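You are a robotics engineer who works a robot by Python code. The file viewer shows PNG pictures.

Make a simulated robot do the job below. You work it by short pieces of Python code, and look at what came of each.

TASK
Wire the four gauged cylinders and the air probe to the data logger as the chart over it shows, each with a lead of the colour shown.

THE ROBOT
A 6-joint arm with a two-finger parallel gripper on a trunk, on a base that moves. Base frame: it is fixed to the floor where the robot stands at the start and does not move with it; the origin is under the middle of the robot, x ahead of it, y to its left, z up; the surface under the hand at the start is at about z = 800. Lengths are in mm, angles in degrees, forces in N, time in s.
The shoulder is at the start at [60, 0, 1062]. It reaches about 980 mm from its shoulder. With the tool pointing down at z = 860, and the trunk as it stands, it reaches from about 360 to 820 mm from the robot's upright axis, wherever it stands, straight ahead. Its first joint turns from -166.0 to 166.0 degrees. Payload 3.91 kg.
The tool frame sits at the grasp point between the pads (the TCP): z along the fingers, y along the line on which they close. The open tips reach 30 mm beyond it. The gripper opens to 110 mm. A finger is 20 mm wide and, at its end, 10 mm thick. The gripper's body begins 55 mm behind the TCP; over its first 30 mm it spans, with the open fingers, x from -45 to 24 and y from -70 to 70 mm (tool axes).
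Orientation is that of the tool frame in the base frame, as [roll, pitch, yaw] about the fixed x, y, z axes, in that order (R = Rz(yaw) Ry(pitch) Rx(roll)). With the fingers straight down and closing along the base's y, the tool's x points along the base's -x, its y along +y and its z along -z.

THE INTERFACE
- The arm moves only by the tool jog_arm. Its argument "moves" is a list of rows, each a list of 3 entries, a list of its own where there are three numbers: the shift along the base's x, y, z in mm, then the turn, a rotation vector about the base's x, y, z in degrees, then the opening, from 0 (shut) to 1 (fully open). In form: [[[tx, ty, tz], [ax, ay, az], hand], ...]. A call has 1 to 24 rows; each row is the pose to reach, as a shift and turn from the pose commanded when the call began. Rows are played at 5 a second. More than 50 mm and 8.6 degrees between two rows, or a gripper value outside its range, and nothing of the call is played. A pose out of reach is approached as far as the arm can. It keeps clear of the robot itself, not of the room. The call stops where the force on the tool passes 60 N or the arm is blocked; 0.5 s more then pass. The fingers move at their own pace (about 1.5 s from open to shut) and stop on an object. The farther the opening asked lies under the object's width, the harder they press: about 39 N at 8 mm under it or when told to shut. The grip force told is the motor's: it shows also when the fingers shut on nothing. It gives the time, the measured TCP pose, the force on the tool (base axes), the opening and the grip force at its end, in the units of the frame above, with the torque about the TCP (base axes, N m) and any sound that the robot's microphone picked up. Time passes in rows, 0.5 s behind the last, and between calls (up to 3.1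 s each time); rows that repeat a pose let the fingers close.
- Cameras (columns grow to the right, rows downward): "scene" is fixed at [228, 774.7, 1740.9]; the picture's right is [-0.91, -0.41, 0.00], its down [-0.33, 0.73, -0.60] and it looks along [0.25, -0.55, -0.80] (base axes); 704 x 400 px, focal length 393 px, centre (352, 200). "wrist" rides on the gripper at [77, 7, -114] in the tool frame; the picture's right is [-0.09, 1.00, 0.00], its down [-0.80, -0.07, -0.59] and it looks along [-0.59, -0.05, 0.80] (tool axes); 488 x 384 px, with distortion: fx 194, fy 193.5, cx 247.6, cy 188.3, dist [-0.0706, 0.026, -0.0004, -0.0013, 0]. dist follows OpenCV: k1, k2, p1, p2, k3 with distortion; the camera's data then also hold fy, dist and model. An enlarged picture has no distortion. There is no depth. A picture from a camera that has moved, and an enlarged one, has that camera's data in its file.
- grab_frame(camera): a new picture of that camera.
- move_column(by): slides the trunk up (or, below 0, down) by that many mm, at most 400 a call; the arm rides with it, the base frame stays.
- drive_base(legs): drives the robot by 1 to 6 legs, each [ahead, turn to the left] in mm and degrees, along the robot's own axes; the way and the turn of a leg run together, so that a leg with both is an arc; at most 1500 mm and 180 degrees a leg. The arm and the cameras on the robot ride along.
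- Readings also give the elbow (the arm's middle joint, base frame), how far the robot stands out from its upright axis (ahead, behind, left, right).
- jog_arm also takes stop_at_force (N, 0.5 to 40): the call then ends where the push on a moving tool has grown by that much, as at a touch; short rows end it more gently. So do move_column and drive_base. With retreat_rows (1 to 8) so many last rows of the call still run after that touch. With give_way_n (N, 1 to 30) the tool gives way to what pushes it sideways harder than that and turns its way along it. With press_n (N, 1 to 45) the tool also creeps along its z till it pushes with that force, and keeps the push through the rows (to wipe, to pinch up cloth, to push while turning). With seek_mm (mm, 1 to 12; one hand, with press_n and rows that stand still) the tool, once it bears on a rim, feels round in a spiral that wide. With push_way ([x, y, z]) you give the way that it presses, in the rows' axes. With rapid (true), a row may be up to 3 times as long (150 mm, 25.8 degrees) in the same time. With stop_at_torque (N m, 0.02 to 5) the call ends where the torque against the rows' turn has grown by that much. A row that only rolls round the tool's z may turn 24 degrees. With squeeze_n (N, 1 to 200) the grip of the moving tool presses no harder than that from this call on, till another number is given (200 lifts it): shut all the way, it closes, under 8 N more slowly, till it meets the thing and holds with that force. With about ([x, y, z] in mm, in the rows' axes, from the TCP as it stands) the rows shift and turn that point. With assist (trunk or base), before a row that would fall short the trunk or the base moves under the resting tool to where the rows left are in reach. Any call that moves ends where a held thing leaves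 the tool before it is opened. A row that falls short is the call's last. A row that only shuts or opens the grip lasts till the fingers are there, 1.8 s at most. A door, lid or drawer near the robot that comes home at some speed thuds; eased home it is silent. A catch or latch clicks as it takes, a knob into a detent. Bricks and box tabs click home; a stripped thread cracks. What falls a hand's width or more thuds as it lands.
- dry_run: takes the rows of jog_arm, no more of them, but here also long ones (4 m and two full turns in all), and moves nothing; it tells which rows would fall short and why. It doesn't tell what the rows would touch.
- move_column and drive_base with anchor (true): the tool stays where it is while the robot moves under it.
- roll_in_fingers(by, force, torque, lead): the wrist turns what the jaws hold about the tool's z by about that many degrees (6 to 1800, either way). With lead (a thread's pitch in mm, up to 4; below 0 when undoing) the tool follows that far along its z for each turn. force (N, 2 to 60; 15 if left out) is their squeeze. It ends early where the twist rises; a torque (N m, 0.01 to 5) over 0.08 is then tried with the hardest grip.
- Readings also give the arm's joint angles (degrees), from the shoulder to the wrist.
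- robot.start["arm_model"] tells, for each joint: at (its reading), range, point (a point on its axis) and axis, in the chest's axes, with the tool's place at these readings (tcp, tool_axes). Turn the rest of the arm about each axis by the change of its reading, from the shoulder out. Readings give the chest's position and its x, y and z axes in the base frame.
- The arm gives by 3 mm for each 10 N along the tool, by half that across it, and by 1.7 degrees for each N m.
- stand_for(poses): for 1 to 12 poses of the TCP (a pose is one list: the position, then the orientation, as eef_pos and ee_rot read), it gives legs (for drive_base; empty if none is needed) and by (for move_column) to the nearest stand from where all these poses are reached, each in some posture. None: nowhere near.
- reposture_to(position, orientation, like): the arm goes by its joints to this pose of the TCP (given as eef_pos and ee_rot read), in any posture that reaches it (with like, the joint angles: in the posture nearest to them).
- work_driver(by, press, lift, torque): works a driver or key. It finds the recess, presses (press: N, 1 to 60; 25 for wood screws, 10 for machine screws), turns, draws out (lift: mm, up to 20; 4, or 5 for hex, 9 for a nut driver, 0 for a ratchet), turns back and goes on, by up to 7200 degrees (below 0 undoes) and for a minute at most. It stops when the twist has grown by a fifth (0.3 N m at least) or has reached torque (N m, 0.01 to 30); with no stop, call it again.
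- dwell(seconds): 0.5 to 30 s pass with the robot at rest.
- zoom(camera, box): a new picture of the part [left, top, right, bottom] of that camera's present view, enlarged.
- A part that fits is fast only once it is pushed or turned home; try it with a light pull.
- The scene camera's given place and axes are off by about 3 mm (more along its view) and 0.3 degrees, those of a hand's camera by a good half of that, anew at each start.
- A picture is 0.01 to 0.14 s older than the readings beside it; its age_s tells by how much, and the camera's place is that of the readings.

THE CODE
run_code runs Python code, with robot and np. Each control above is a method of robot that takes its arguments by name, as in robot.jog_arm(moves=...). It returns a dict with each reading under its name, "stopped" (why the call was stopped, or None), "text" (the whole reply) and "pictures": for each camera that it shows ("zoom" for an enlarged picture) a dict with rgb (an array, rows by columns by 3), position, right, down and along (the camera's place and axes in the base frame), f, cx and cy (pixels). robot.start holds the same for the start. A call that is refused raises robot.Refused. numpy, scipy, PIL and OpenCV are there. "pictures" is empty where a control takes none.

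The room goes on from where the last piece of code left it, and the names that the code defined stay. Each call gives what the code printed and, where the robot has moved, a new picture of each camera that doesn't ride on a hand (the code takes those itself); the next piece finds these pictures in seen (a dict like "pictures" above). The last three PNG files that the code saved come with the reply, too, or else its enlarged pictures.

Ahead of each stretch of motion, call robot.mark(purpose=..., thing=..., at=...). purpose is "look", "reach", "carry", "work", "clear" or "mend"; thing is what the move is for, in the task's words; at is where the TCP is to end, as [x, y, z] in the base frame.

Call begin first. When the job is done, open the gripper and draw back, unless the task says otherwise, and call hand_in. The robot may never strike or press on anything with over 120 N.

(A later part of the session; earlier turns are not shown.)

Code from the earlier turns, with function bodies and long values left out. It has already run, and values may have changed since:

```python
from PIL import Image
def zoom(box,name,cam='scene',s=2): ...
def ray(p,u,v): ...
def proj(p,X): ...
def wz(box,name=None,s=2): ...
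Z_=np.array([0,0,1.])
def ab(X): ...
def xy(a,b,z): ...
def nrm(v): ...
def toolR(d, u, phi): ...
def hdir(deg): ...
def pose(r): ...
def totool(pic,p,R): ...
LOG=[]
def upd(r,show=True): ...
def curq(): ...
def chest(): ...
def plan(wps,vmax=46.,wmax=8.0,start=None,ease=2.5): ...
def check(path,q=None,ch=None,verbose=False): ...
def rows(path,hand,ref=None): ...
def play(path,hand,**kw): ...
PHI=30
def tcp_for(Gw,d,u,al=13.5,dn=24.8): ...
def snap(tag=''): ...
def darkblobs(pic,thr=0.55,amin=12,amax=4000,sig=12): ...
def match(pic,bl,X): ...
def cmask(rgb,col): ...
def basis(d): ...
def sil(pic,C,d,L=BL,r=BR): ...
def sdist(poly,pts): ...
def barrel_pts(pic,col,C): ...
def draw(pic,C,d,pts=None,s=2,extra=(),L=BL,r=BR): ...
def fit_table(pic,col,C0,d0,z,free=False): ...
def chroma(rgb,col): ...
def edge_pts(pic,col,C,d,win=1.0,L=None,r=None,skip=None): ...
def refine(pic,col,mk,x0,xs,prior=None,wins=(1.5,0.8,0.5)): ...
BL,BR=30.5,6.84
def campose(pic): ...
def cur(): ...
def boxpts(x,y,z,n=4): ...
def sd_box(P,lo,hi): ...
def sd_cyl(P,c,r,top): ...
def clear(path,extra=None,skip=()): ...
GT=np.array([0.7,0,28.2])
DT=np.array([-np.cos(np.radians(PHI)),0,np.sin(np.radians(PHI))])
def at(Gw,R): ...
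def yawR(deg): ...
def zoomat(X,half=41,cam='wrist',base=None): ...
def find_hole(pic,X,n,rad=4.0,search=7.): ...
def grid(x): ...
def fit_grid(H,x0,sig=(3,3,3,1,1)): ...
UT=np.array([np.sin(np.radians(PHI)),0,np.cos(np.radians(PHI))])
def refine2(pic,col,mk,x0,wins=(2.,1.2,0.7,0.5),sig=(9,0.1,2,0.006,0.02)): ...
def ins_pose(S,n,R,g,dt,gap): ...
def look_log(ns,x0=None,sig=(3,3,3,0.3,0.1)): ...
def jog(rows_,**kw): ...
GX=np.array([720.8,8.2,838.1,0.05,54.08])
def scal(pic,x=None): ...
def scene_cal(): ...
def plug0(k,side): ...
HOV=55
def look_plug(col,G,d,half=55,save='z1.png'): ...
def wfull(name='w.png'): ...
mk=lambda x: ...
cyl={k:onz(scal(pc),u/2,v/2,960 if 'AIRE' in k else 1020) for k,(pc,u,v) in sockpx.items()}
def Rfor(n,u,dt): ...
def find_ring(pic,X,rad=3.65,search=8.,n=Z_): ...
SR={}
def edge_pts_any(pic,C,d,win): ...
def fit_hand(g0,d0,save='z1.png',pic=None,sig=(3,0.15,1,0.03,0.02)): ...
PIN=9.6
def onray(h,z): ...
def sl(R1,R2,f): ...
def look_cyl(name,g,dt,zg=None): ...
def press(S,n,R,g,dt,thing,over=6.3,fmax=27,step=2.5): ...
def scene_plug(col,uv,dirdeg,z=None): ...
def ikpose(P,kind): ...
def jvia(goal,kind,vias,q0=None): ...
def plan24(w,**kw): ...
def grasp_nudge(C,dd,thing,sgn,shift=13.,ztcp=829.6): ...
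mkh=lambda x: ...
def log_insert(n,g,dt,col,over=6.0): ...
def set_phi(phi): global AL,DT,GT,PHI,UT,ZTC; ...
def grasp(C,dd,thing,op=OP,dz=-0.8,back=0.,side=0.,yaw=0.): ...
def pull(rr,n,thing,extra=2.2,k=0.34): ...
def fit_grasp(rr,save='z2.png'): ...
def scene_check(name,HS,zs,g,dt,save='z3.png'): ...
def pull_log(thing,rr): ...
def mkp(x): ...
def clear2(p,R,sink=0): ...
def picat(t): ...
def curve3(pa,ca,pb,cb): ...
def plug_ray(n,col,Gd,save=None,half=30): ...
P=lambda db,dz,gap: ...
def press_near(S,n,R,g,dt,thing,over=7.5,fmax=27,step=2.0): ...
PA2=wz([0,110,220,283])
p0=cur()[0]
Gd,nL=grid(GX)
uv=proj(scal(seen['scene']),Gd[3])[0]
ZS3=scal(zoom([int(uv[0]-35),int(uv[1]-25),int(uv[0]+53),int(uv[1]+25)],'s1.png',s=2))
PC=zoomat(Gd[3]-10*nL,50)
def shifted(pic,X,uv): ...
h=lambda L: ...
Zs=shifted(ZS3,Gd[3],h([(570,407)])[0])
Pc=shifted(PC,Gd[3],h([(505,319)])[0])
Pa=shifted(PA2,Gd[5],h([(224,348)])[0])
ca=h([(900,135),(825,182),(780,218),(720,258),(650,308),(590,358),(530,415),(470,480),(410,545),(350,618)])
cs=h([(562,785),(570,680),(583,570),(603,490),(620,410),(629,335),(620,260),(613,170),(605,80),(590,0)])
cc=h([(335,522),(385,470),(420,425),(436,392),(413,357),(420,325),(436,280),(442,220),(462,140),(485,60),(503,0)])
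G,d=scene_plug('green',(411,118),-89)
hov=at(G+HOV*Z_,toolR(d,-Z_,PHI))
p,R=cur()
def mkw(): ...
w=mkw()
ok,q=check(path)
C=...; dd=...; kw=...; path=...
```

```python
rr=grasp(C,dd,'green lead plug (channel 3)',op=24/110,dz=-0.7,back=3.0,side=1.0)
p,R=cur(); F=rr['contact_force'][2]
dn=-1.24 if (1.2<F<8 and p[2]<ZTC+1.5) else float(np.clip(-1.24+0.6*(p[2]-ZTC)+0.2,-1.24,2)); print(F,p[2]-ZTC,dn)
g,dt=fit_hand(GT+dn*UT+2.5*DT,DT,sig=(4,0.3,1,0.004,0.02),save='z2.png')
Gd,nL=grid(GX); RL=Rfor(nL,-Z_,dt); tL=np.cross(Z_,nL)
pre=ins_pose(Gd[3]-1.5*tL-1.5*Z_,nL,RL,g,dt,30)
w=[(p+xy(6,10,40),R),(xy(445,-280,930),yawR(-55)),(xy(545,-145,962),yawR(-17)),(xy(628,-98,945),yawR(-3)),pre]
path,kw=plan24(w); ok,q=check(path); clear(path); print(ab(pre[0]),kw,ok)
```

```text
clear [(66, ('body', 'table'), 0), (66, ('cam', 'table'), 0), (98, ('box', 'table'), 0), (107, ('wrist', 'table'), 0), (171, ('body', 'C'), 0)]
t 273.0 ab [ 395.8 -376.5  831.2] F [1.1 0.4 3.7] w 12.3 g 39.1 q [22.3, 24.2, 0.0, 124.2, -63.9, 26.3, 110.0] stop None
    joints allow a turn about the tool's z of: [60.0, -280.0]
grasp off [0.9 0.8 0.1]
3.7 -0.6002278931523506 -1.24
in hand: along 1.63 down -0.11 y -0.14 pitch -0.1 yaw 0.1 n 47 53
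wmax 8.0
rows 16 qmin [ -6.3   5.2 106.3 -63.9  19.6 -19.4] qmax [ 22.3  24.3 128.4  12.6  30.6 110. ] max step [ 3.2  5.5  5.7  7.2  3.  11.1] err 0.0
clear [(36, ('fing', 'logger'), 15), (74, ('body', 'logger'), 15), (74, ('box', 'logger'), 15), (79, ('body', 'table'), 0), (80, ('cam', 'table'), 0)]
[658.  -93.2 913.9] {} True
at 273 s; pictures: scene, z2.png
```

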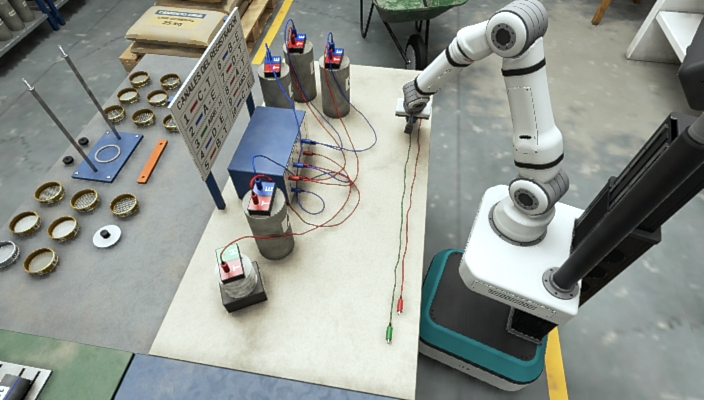

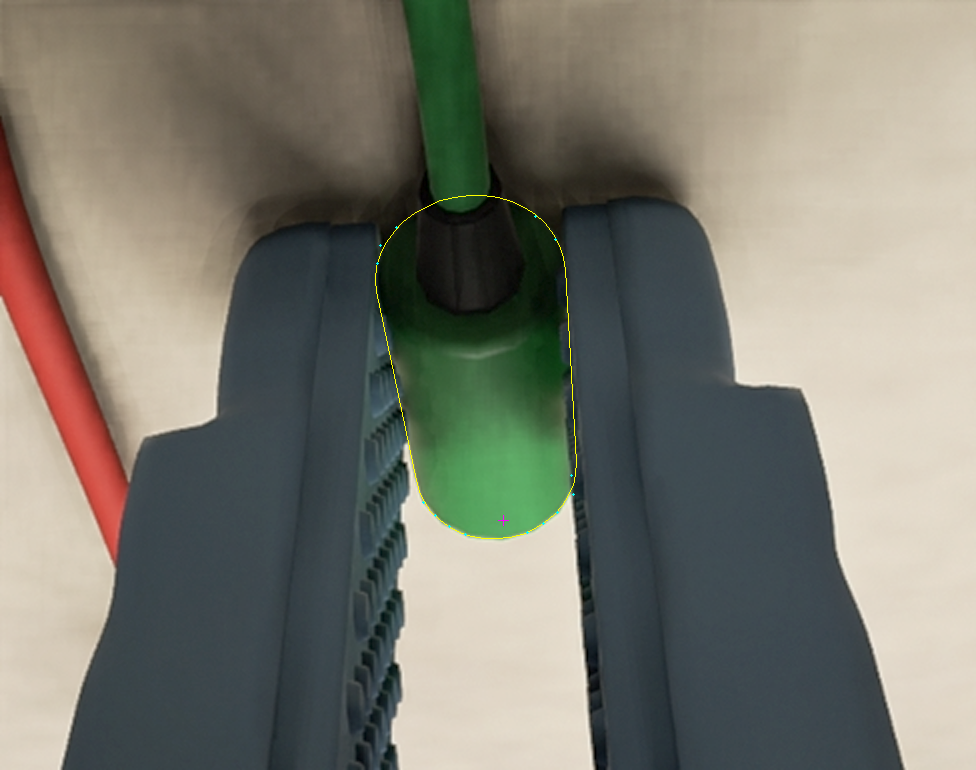

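```python
robot.mark(purpose='carry',thing='green lead plug to logger channel 3',at=pre[0].tolist())
rr=play(path,0,**kw)
g,dt=fit_hand(g,dt,sig=(3,0.1,1,0.015,0.02),save='z2.png'); wfull()
X=look_log([3,5],sig=(2,3,2,0.1,0.03))
uv=proj(scal(seen['scene']),Gd[3])[0]
zs=zoom([int(uv[0]-25),int(uv[1]-17),int(uv[0]+35),int(uv[1]+17)],'s1.png',s=2)
```

```text
t 276.7 ab [656.6 -95.  913.5] F [-0.2 -0.  -0.4] w 12.2 g 38.5 q [-6.2, 24.0, 0.0, 106.7, 12.0, 20.2, -19.6] stop None
    joints allow a turn about the tool's z of: [190.0, -150.0]
in hand: along 0.07 down 0.01 y -0.05 pitch 0.7 yaw -0.3 n 47 58
holes [3, 5]
grid [720.42, 8.22, 838.0, 0.09, 54.08] rms 0.04
s1.png {'f': 4611.2, 'cx': 938.7, 'cy': 763.2} (400, 704, 3)
at 277 s; pictures: scene, z2.png, w.png, s1.png
```

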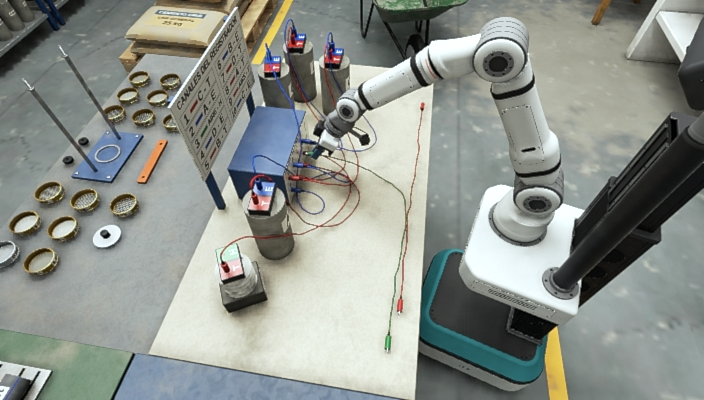

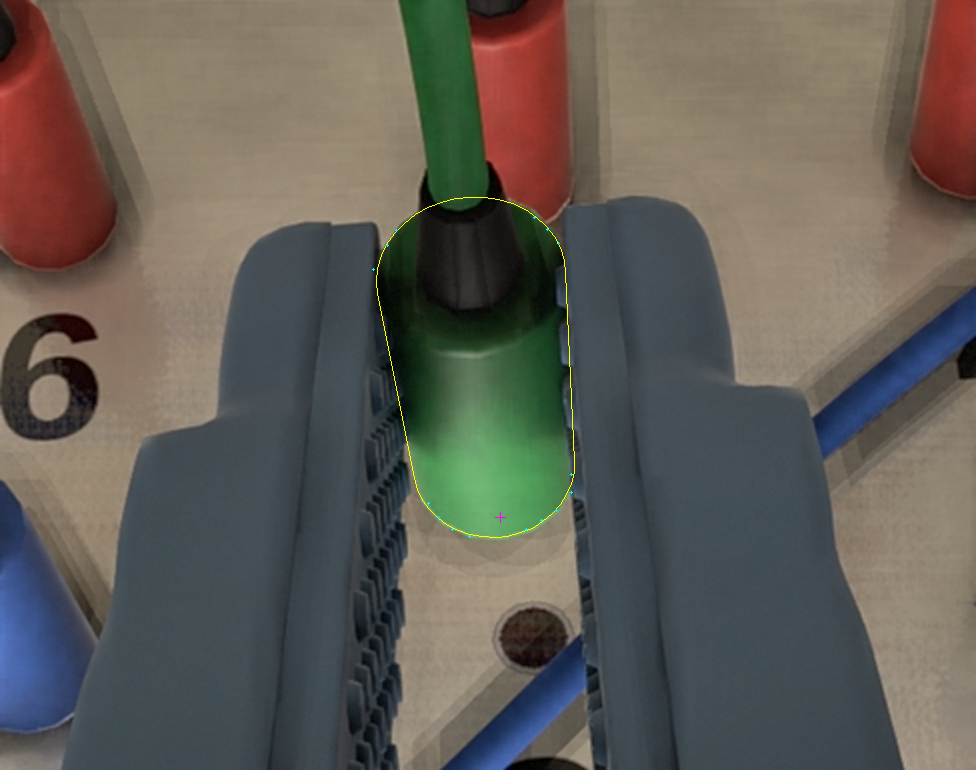

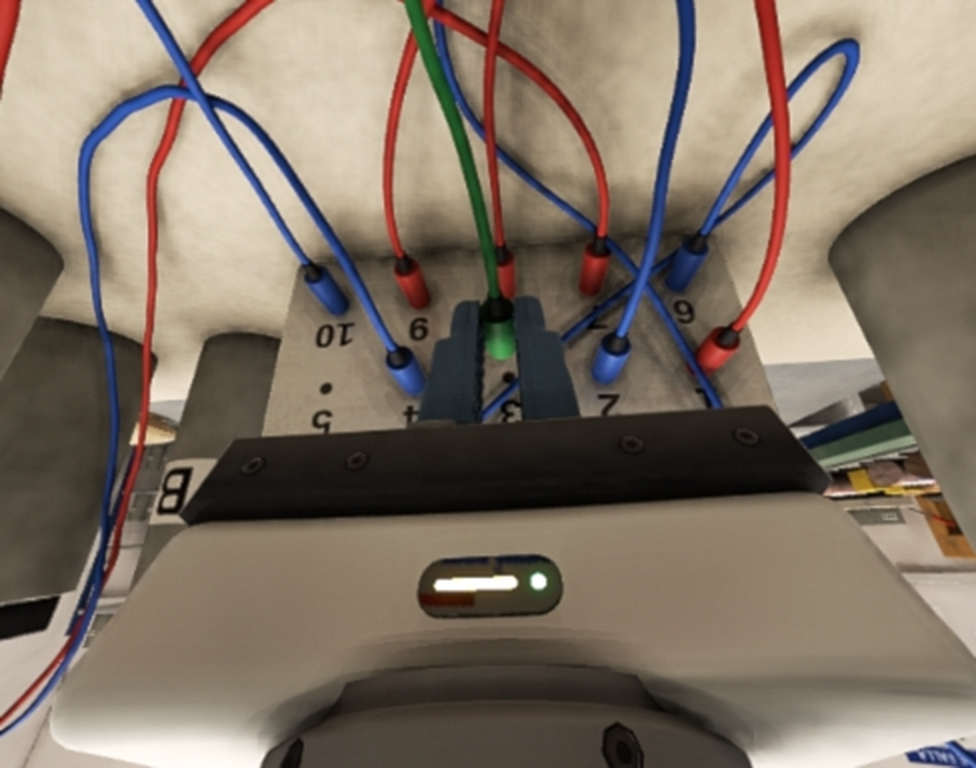

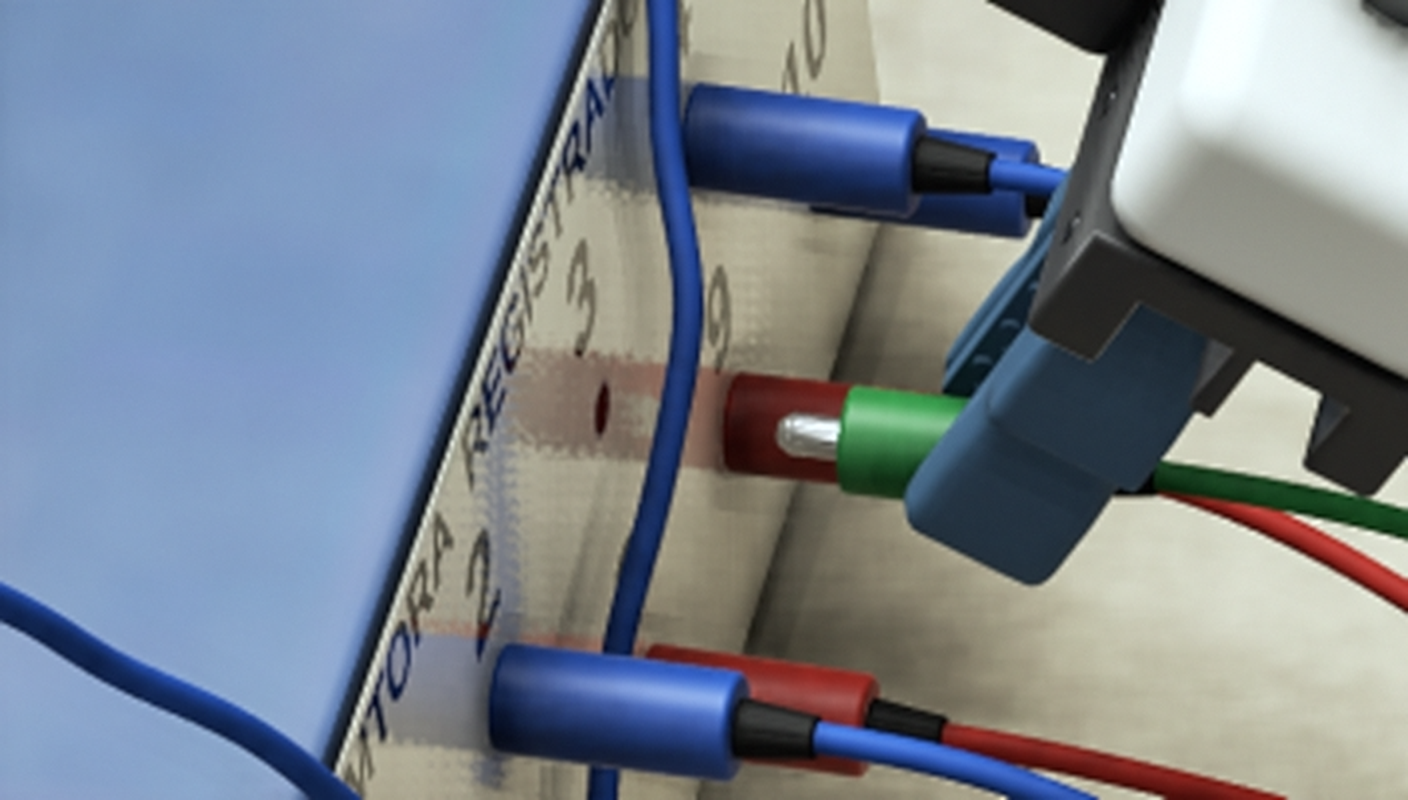

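```python
Gd,nL=grid(X); tL=np.cross(Z_,nL); S=Gd[3]
pic=wz([205,130,295,201])
Zs=shifted(scal(zs),S,h([(602,408)])[0])
cs=h([(603,790),(622,645),(645,540),(668,440),(684,350),(686,280),(672,170),(662,60),(662,0)])
o=curve3(pic,h([(960,318),(900,368),(835,428),(575,668),(520,718),(470,762)]),Zs,cs)
o=np.array([[(q-S)@nL,(q-S)@tL,(q-S)[2]] for q in o]); print(o)
a_,b_=o[3,1:],o[5,1:]; u_=nrm(b_-a_); print('dist',abs(u_[0]*a_[1]-u_[1]*a_[0]))
p,R=cur(); print('tip-S',ab(p+R@(g+dt*(BL/2+PIN))-S))
```

```text
shift [ 0.2 -1.6]
(479.75, 158.75) [711.9 -49.  865.8] [1.8, 1.8] 0
(449.75, 183.75) [713.2 -54.  868.5] [0.1, 0.1] 8
(417.25, 213.75) [713.  -61.  874.8] [0.1, 0.1] 27
(287.25, 333.75) [709.1 -87.8 900.3] [0.1, 0.1] 130
(259.75, 358.75) [708.8 -93.1 905.1] [0.0, 0.0] 155
(234.75, 380.75) [709.3 -97.8 908.9] [0.0, 0.0] 181
[[ -8.6  42.8 -26.2]
 [ -7.4  37.8 -23.6]
 [ -7.6  30.8 -17.2]
 [-11.5   4.    8.2]
 [-11.8  -1.3  13. ]
 [-11.2  -6.   16.8]]
dist 8.81901009930833
tip-S [-21.7  -1.9  -2.5]
at 277 s; pictures: 555_zoom.png
```

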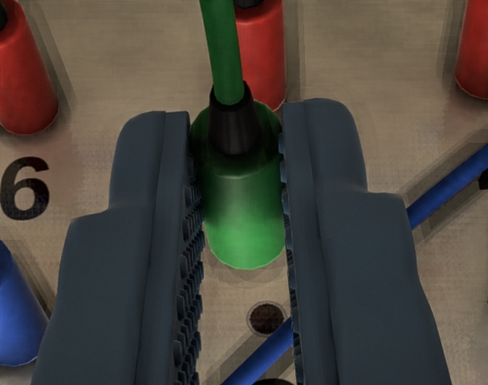

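```python
RL=Rfor(nL,-Z_,dt)
P=lambda db,dz,gap: ins_pose(S+db*tL+dz*Z_,nL,RL,g,dt,gap)
path=[P(-1.7,-2.2,27),P(-1.6,-1.9,22.3),P(-1.5,-1.7,17.6),P(-1.2,-1.3,13.8),P(-0.5,-0.5,11.6),P(0,0,10.4)]+[P(0,0,x) for x in np.linspace(8.8,-7.8,9)]
home=P(0,0,0)[0]
robot.mark(purpose='work',thing='green lead plug into logger channel 3',at=home.tolist())
rr=play(path,0,stop_at_force=27); rr['snap']='snap' in rr['text']; print('at',ab(cur()[0]-home),rr['snap'])
if rr['snap']:
    back=0.2*(-np.array(rr['contact_force'])@nL)+5.6
    robot.mark(purpose='work',thing='light pull on green plug in channel 3',at=cur()[0].tolist())
    r2=jog([(-0.6*back*nL,0),(-back*nL,0)]); print('pull',np.array(r2['contact_force'])@nL)
zs=zoom([int(uv[0]-25),int(uv[1]-17),int(uv[0]+35),int(uv[1]+17)],'s1.png',s=2)
z=wz([170,90,330,216],'z1.png')
G,d=scene_plug('green',(388,343),90)
```

```text
t 279.9 ab [687.4 -92.5 917.8] F [-17.2  -1.1  -0.8] w 12.3 g 38.9 q [-6.7, 27.8, 0.0, 100.0, 11.2, 23.4, -17.7] stop None
    joints allow a turn about the tool's z of: [190.0, -150.0] | heard: snap
at [0.8 0.1 1.7] True
t 280.7 ab [687.1 -92.3 917.6] F [ 1.6  0.6 -1.8] w 12.3 g 38.9 q [-6.6, 27.2, 0.0, 101.1, 12.4, 21.9, -19.0] stop None
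    joints allow a turn about the tool's z of: [190.0, -150.0]
pull 1.613151259424167
s1.png {'f': 4611.2, 'cx': 938.7, 'cy': 763.2} (400, 704, 3)
scene plug [391.4 393.9 807.3] dir 90 e 0.22
at 281 s; pictures: scene, s1.png, z1.png
```

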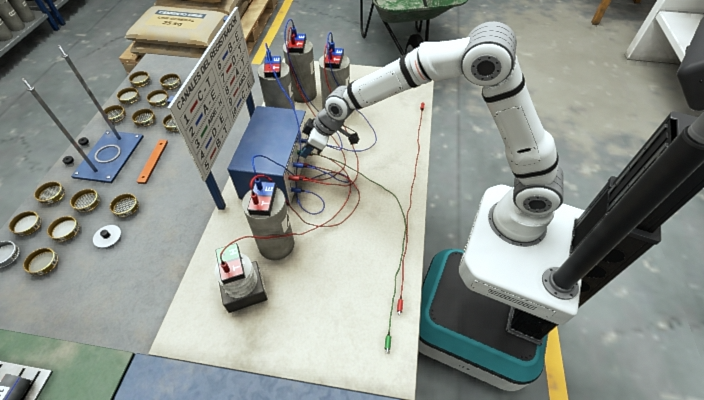

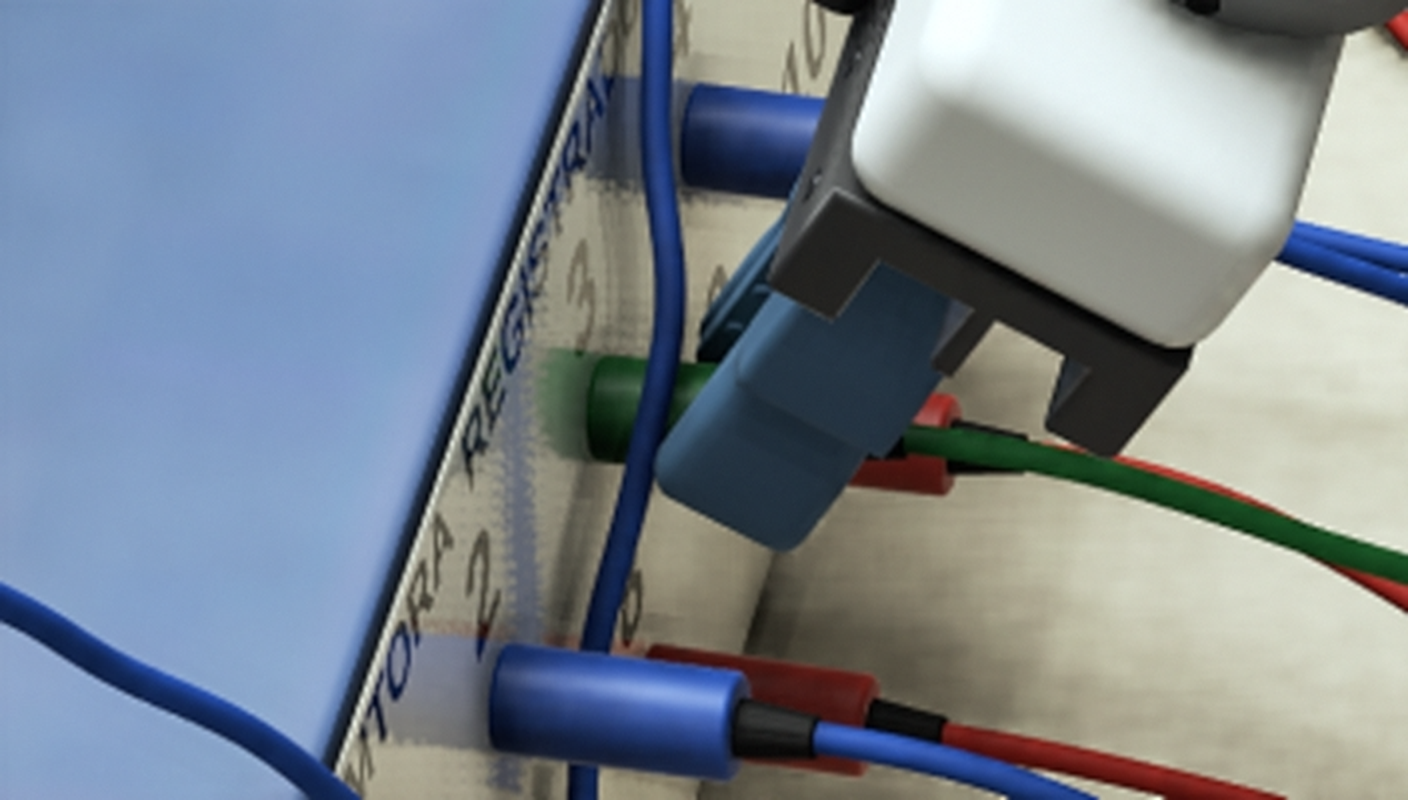

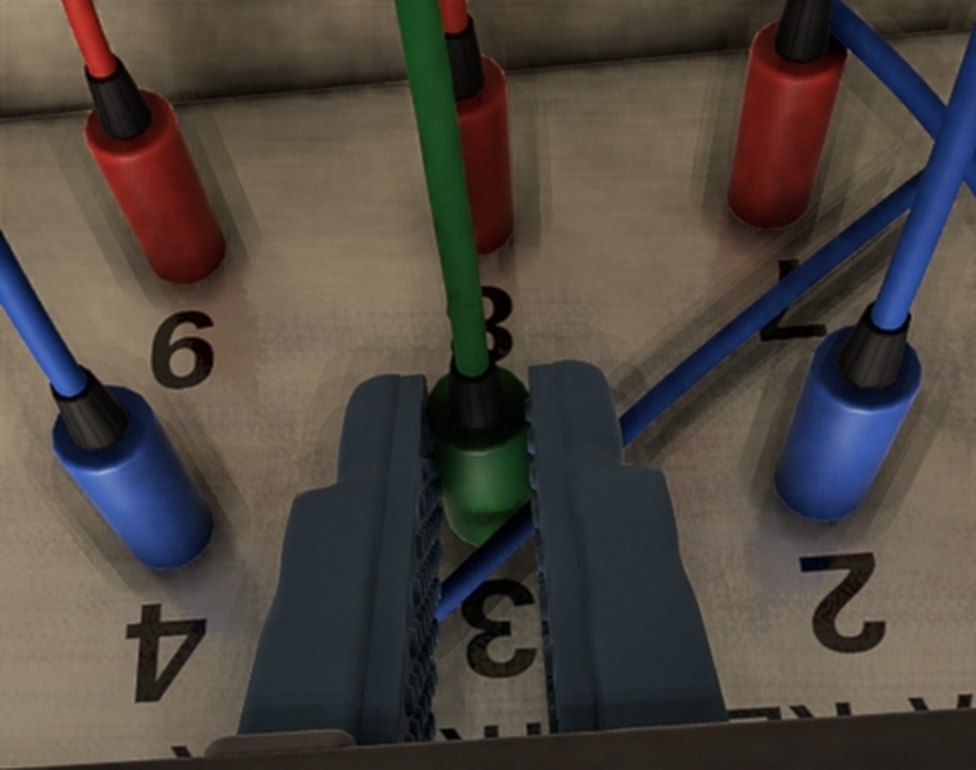

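```python
robot.mark(purpose='work',thing='light pull on green plug in channel 3',at=cur()[0].tolist())
p0=cur()[0]; r2=jog([(-2.0*nL,0)]); Fp=np.array(r2['contact_force'])@nL; print('pull',Fp,ab(cur()[0]-p0))
hov=at(G+HOV*Z_,toolR(d,-Z_,PHI))
p,R=cur()
w=[(p+xy(-24,0,48),R),(xy(560,10,990),yawR(25)),(xy(435,250,945),yawR(72)),hov]
path,kw=plan24(w); ok,q=check(path); clear(path[2:]); print(ab(hov[0]),kw)
if ok and Fp>2:
    robot.mark(purpose='clear',thing='green plug in channel 3',at=w[0][0].tolist())
    jog([((0,0,0),24/110)])
    robot.mark(purpose='reach',thing='green lead plug (for AIRE-H)',at=hov[0].tolist())
    path,kw=plan24(w); rr=play(path,24/110,**kw)
    C,dd=look_plug('green',G,d); wfull()
    zs=zoom([200,130,420,350],'s1.png',s=2)
```

```text
t 281.4 ab [686.8 -92.1 917.2] F [ 7.3 -0.8 -1.8] w 12.3 g 39.2 q [-6.7, 27.0, 0.0, 101.6, 12.6, 20.9, -19.1] stop None
    joints allow a turn about the tool's z of: [190.0, -150.0]
pull 7.33311543633212 [ 0.2 -0.6  0.2]
wmax 8.0
rows 17 qmin [-56.5   2.6 101.6  11.2  20.9 -90.2] qmax [ -6.3  27.  126.6  49.4  33.1 -17.9] max step [ 5.1  5.5  5.   5.5  2.8 10. ] err 0.0
clear [(57, ('fing', 'logger'), 0), (122, ('body', 'table'), 14), (123, ('cam', 'table'), 14), (126, ('body', 'logger'), 0), (135, ('box', 'logger'), 0)]
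[391.5 380.4 886.8] {}
t 282.8 ab [686.6 -91.7 916. ] F [-0.7  0.2 -0.3] w 24.4 g 0.2 q [-6.6, 27.1, 0.0, 101.6, 12.7, 20.9, -19.3] stop None
    mean force: [0.73, 0.07, -0.33] | joints allow a turn about the tool's z of: [190.0, -150.0]
wmax 8.0
t 286.8 ab [388.9 380.6 889.4] F [ 0.5  0.2 -0.3] w 24.4 g 0.1 q [-56.8, 19.5, 0.0, 118.8, 47.7, 30.1, -88.4] stop None
    joints allow a turn about the tool's z of: [260.0, -80.0]
plug [390.3 391.6 807.3] moved [-1.1 -2.3  0. ] dir 90.4 e 0.068 140
s1.png {'f': 714.5, 'cx': 428.4, 'cy': 127.3} (400, 704, 3)
at 287 s; pictures: scene, z1.png, w.png, s1.png
```

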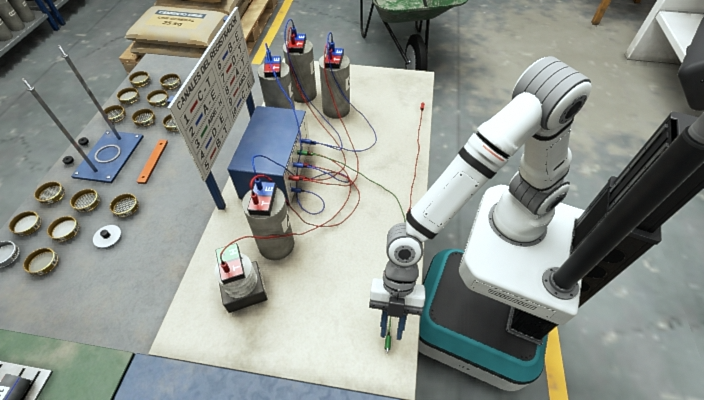

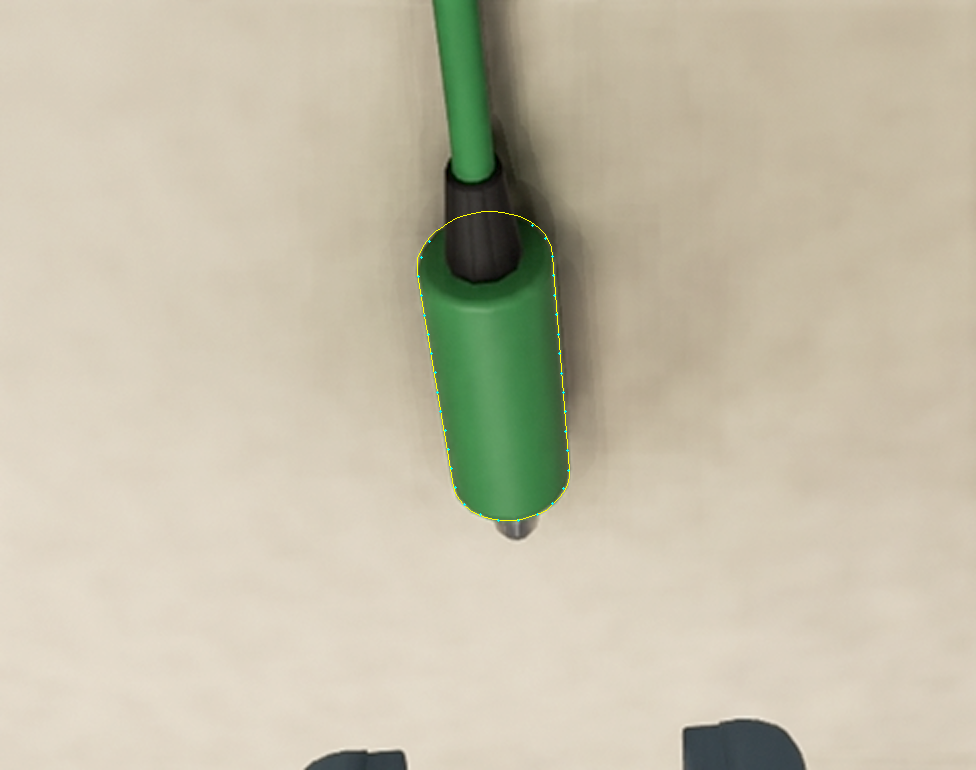

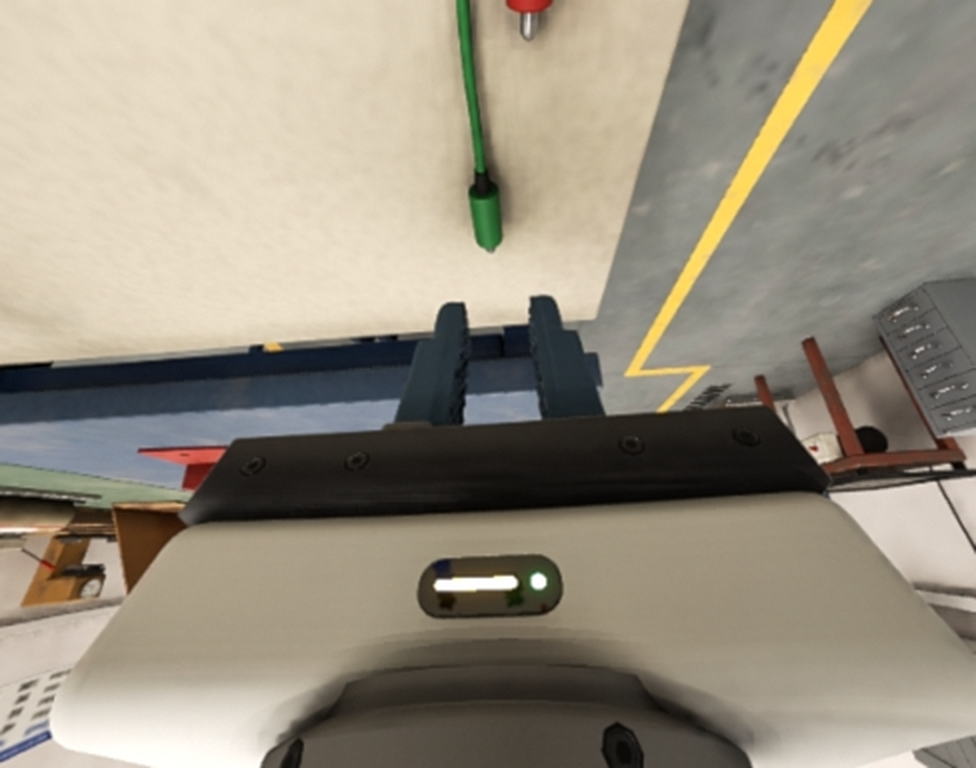

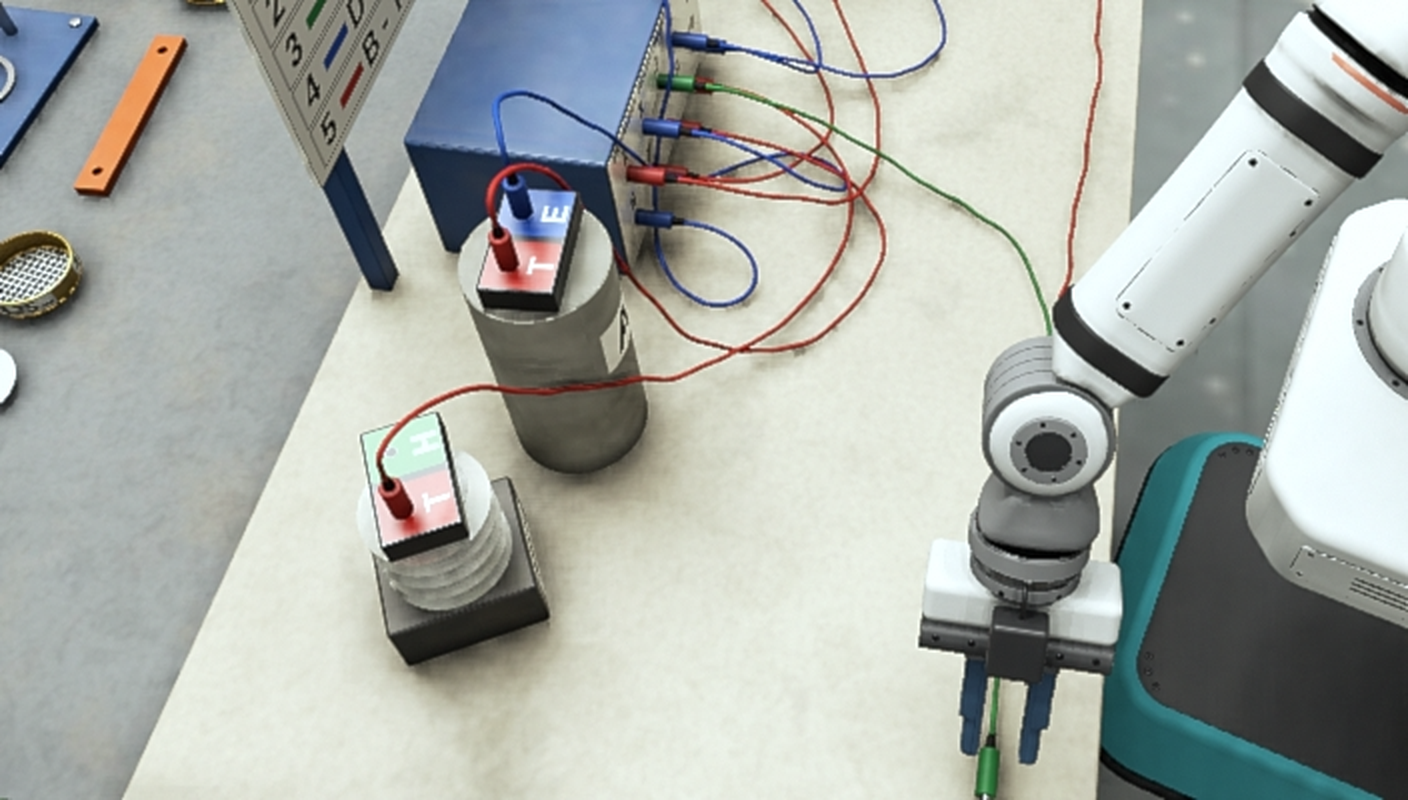

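```python
ZA=scal(zoom([205,215,315,290],'s1.png',s=2))
print({k:ab(v) for k,v in cyl.items() if 'AIRE' in k})
print([l['time_s'] for l in LOG][-30:])
Zs=scal(zs)
for uv_ in h([(383,478),(385,445),(410,415),(445,395),(480,387),(520,391),(600,385),(675,378)]):
    r_=ray(Zs,*uv_); print(uv_,[ab(r_[0]+r_[1]*(z_-r_[0][2])/r_[1][2]).round().tolist() for z_ in (1030,1000,960,900,850)])
```

```text
s1.png {'f': 2096.0, 'cx': 842.7, 'cy': -80.0} (400, 704, 3)
{'AIRE-H': array([783.2, 308. , 961.9]), 'AIRE-T': array([762.4, 344.5, 961.9])}
[218.1, 218.9, 223.9, 225.9, 229.9, 232.6, 234.8, 235.4, 236.3, 239.8, 241.9, 245.7, 248.9, 249.6, 251.0, 254.7, 256.8, 261.0, 264.0, 264.7, 265.2, 266.6, 270.6, 273.0, 276.7, 279.9, 280.7, 281.4, 282.8, 286.8]
(191.25, 238.75) [[751.0, 358.0, 1030.0], [765.0, 344.0, 1000.0], [783.0, 325.0, 960.0], [810.0, 297.0, 900.0], [833.0, 273.0, 850.0]]
(192.25, 222.25) [[757.0, 338.0, 1030.0], [771.0, 323.0, 1000.0], [790.0, 303.0, 960.0], [818.0, 273.0, 900.0], [841.0, 248.0, 850.0]]
(204.75, 207.25) [[750.0, 316.0, 1030.0], [764.0, 301.0, 1000.0], [782.0, 279.0, 960.0], [809.0, 248.0, 900.0], [832.0, 221.0, 850.0]]
(222.25, 197.25) [[735.0, 300.0, 1030.0], [748.0, 284.0, 1000.0], [765.0, 262.0, 960.0], [791.0, 229.0, 900.0], [813.0, 201.0, 850.0]]
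(239.75, 193.25) [[716.0, 292.0, 1030.0], [729.0, 275.0, 1000.0], [745.0, 252.0, 960.0], [769.0, 218.0, 900.0], [790.0, 190.0, 850.0]]
(259.75, 195.25) [[693.0, 291.0, 1030.0], [704.0, 274.0, 1000.0], [719.0, 251.0, 960.0], [741.0, 217.0, 900.0], [760.0, 189.0, 850.0]]
(299.75, 192.25) [[648.0, 279.0, 1030.0], [657.0, 262.0, 1000.0], [669.0, 238.0, 960.0], [688.0, 204.0, 900.0], [703.0, 174.0, 850.0]]
(337.25, 188.75) [[606.0, 267.0, 1030.0], [613.0, 249.0, 1000.0], [623.0, 226.0, 960.0], [638.0, 190.0, 900.0], [651.0, 160.0, 850.0]]
at 287 s; pictures: s1.png
```

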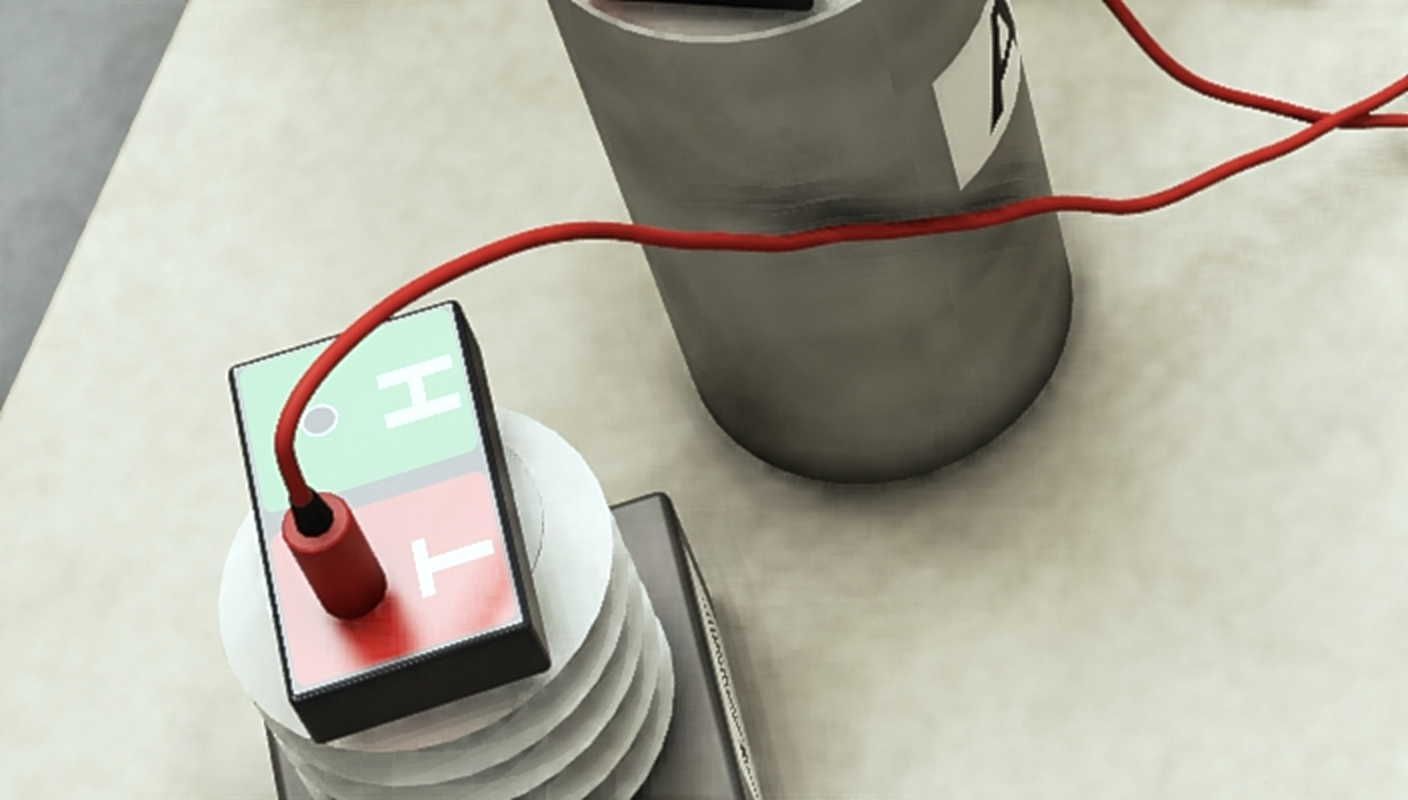

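```python
rr=grasp(C,dd,'green lead plug (for AIRE-H)',op=24/110,dz=-0.7,back=1.5)
p,R=cur(); F=rr['contact_force'][2]
dn=-1.24 if (1.2<F<8 and p[2]<ZTC+1.5) else float(np.clip(-1.24+0.6*(p[2]-ZTC)+0.2,-1.24,2)); print(F,p[2]-ZTC,dn)
g,dt=fit_hand(GT+dn*UT+1.5*DT,DT,sig=(4,0.3,1,0.004,0.02),save='z2.png')
name='AIRE-H'; AZ=7; Rg=Rfor(-Z_,hdir(AZ),dt); S0=onray({'ray':SR[name]},963.5); print(ab(S0))
pre=ins_pose(S0,-Z_,Rg,g,dt,27)
w=[(p+xy(3,-4,42),R)]+jvia(pre,'cL',[(xy(465,378,955),0.3),(xy(625,345,1055),0.72),(pre[0]+xy(-24,2,56),0.97),(pre[0]+xy(-3,0,36),1.0)])
path,kw=plan24(w); ok,q=check(path); clear(path[2:]+[ins_pose(S0,-Z_,Rg,g,dt,0)],extra=np.array([g+dt*(BL/2+PIN)])); print(ab(pre[0]),kw,ok)
for pp,RR in path: print(ab(pp),'tip',ab(pp+RR@(g+dt*(BL/2+PIN))),ab(RR@dt).round(2))
```

```text
clear [(66, ('body', 'table'), 0), (66, ('cam', 'table'), 0), (98, ('box', 'table'), 0), (107, ('wrist', 'table'), 0), (251, ('body', 'air'), 0)]
t 289.0 ab [391.  375.8 830.6] F [-2.5 -0.7  2.3] w 12.1 g 38.7 q [-55.9, 25.8, 0.0, 121.3, 62.8, 25.3, -106.1] stop None
    joints allow a turn about the tool's z of: [280.0, -60.0]
grasp off [ 0.7 -1.3  1.2]
2.3 0.5114823891474316 -1.24
in hand: along 1.22 down 0.11 y 0.06 pitch 0.1 yaw -0.4 n 49 55
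[782.5 308.8 963.5]
wmax 8.0
rows 20 qmin [ -56.7   18.7   80.3  -77.    20.4 -110.8] qmax [-44.9  34.9 121.3  62.8  40.7 -86.9] max step [ 1.8  3.9  4.2 12.3  3.8  8.6] err 0.0
clear [(-11, ('plug', 'air'), 18), (7, ('fing', 'air'), 18), (19, ('body', 'A'), 18), (42, ('body', 'air'), 18), (45, ('box', 'air'), 18)]
[ 759.2  306.2 1022. ] {} True
[391.6 372.9 845.6] tip [391.5 414.1 822.3] [-0.  1.  0.]
[395.3 370.3 878. ] tip [395.1 411.4 854.6] [-0.  1.  0.]
[410.3 372.2 908.1] tip [408.2 412.1 882.9] [-0.1  1.  -0.1]
[423.6 374.9 921.9] tip [419.9 413.3 894.5] [-0.2  1.  -0.1]
[437.2 377.2 932.9] tip [432.2 413.7 903.2] [-0.3  0.9 -0.2]
[451.9 378.6 944.1] tip [446.3 412.9 912. ] [-0.3  0.9 -0.2]
[469.7 377.4 959.3] tip [464.1 409.3 924.8] [-0.4  0.9 -0.3]
[490.6 374.2 977. ] tip [485.7 403.5 940.1] [-0.4  0.8 -0.4]
[513.  370.3 994.3] tip [509.4 396.7 955.3] [-0.4  0.7 -0.5]
[ 536.8  365.7 1010.9] tip [535.  389.3 969.9] [-0.4  0.7 -0.6]
[ 561.6  360.4 1026.2] tip [562.  381.2 983.7] [-0.4  0.6 -0.7]
[ 587.4  354.5 1039.9] tip [590.3 372.4 996.2] [-0.4  0.5 -0.8]
[ 614.   347.9 1051.3] tip [ 619.8  363.1 1006.9] [-0.4  0.4 -0.8]
[ 640.9  340.3 1060. ] tip [ 649.8  352.8 1015.2] [-0.3  0.3 -0.9]
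[ 666.4  331.4 1067.5] tip [ 678.9  341.2 1023. ] [-0.2  0.2 -0.9]
[ 692.4  321.9 1073.7] tip [ 708.6  329.1 1029.8] [-0.2  0.2 -1. ]
[ 721.4  312.2 1077.5] tip [ 741.3  316.8 1034.9] [-0.1  0.1 -1. ]
[ 754.9  306.2 1061.6] tip [ 778.1  308.9 1020.5] [-0.  0. -1.]
[ 759.   306.1 1032.9] tip [782.2 308.8 991.8] [-0. -0. -1.]
[ 759.2  306.2 1022. ] tip [782.5 308.8 980.9] [ 0.  0. -1.]
at 289 s; pictures: scene, z2.png
```

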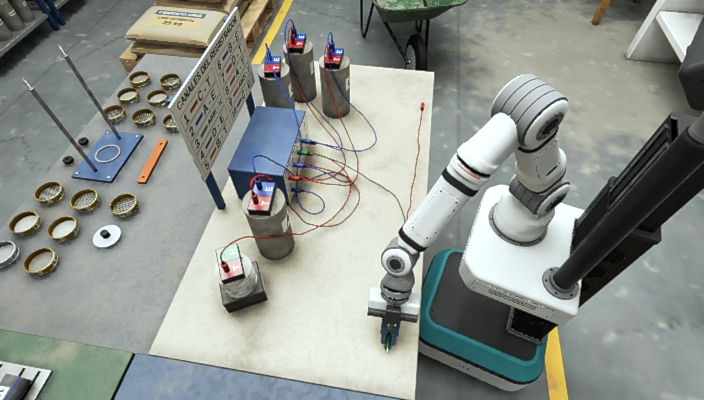

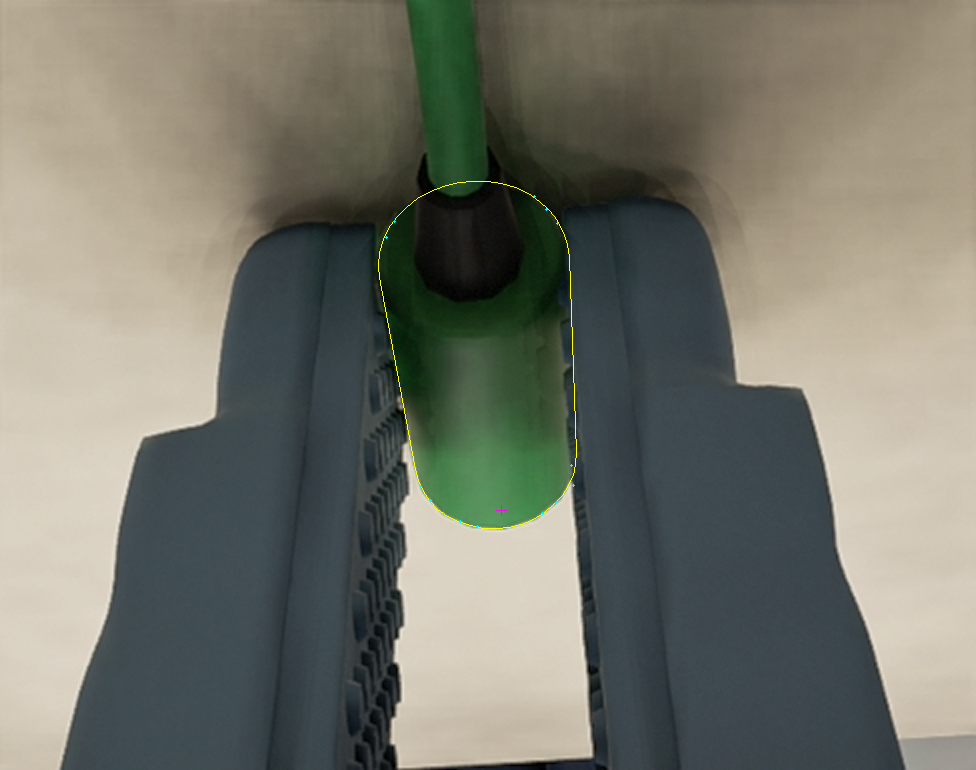

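```python
stop=(pre[0]+xy(-48,4,58),Rg)
w=[(p+xy(3,-4,42),R)]+jvia(stop,'cL',[(xy(462,378,955),0.3),(xy(610,345,1052),0.75)])
path,kw=plan24(w); ok,q=check(path); clear(path[2:],extra=np.array([g+dt*(BL/2+PIN)]))
if ok:
    robot.mark(purpose='carry',thing='green lead plug to socket H of the air probe',at=pre[0].tolist())
    rr=play(path,0,**kw)
    g,dt=fit_hand(g,dt,sig=(3,0.1,1,0.015,0.02),save='z2.png'); wfull()
    PH=wz([170,60,350,202],'z1.png')
    ZA=scal(zoom([205,195,315,290],'s1.png',s=2))
```

```text
wmax 8.0
rows 19 qmin [ -56.2   18.6   87.1  -68.6   23.9 -108.6] qmax [-47.7  26.5 121.3  62.8  38.9 -89. ] max step [ 1.4  3.5  4.  11.2  3.   8. ] err 0.0
clear [(68, ('plug', 'air'), 14), (70, ('fing', 'A'), 16), (84, ('plug', 'A'), 16), (85, ('fing', 'air'), 13), (87, ('body', 'A'), 16)]
t 293.3 ab [ 714.4  311.7 1076.6] F [ 0.8 -0.1 -0.2] w 12.2 g 38.8 q [-47.7, 27.0, 0.0, 86.5, -68.3, 24.1, -100.4] stop None
    joints allow a turn about the tool's z of: [270.0, -70.0]
in hand: along -0.02 down -0.01 y -0.23 pitch -0.0 yaw 0.5 n 51 55
s1.png {'f': 1654.7, 'cx': 739.4, 'cy': 21.1} (400, 704, 3)
at 293 s; pictures: scene, w.png, z1.png, s1.png
```

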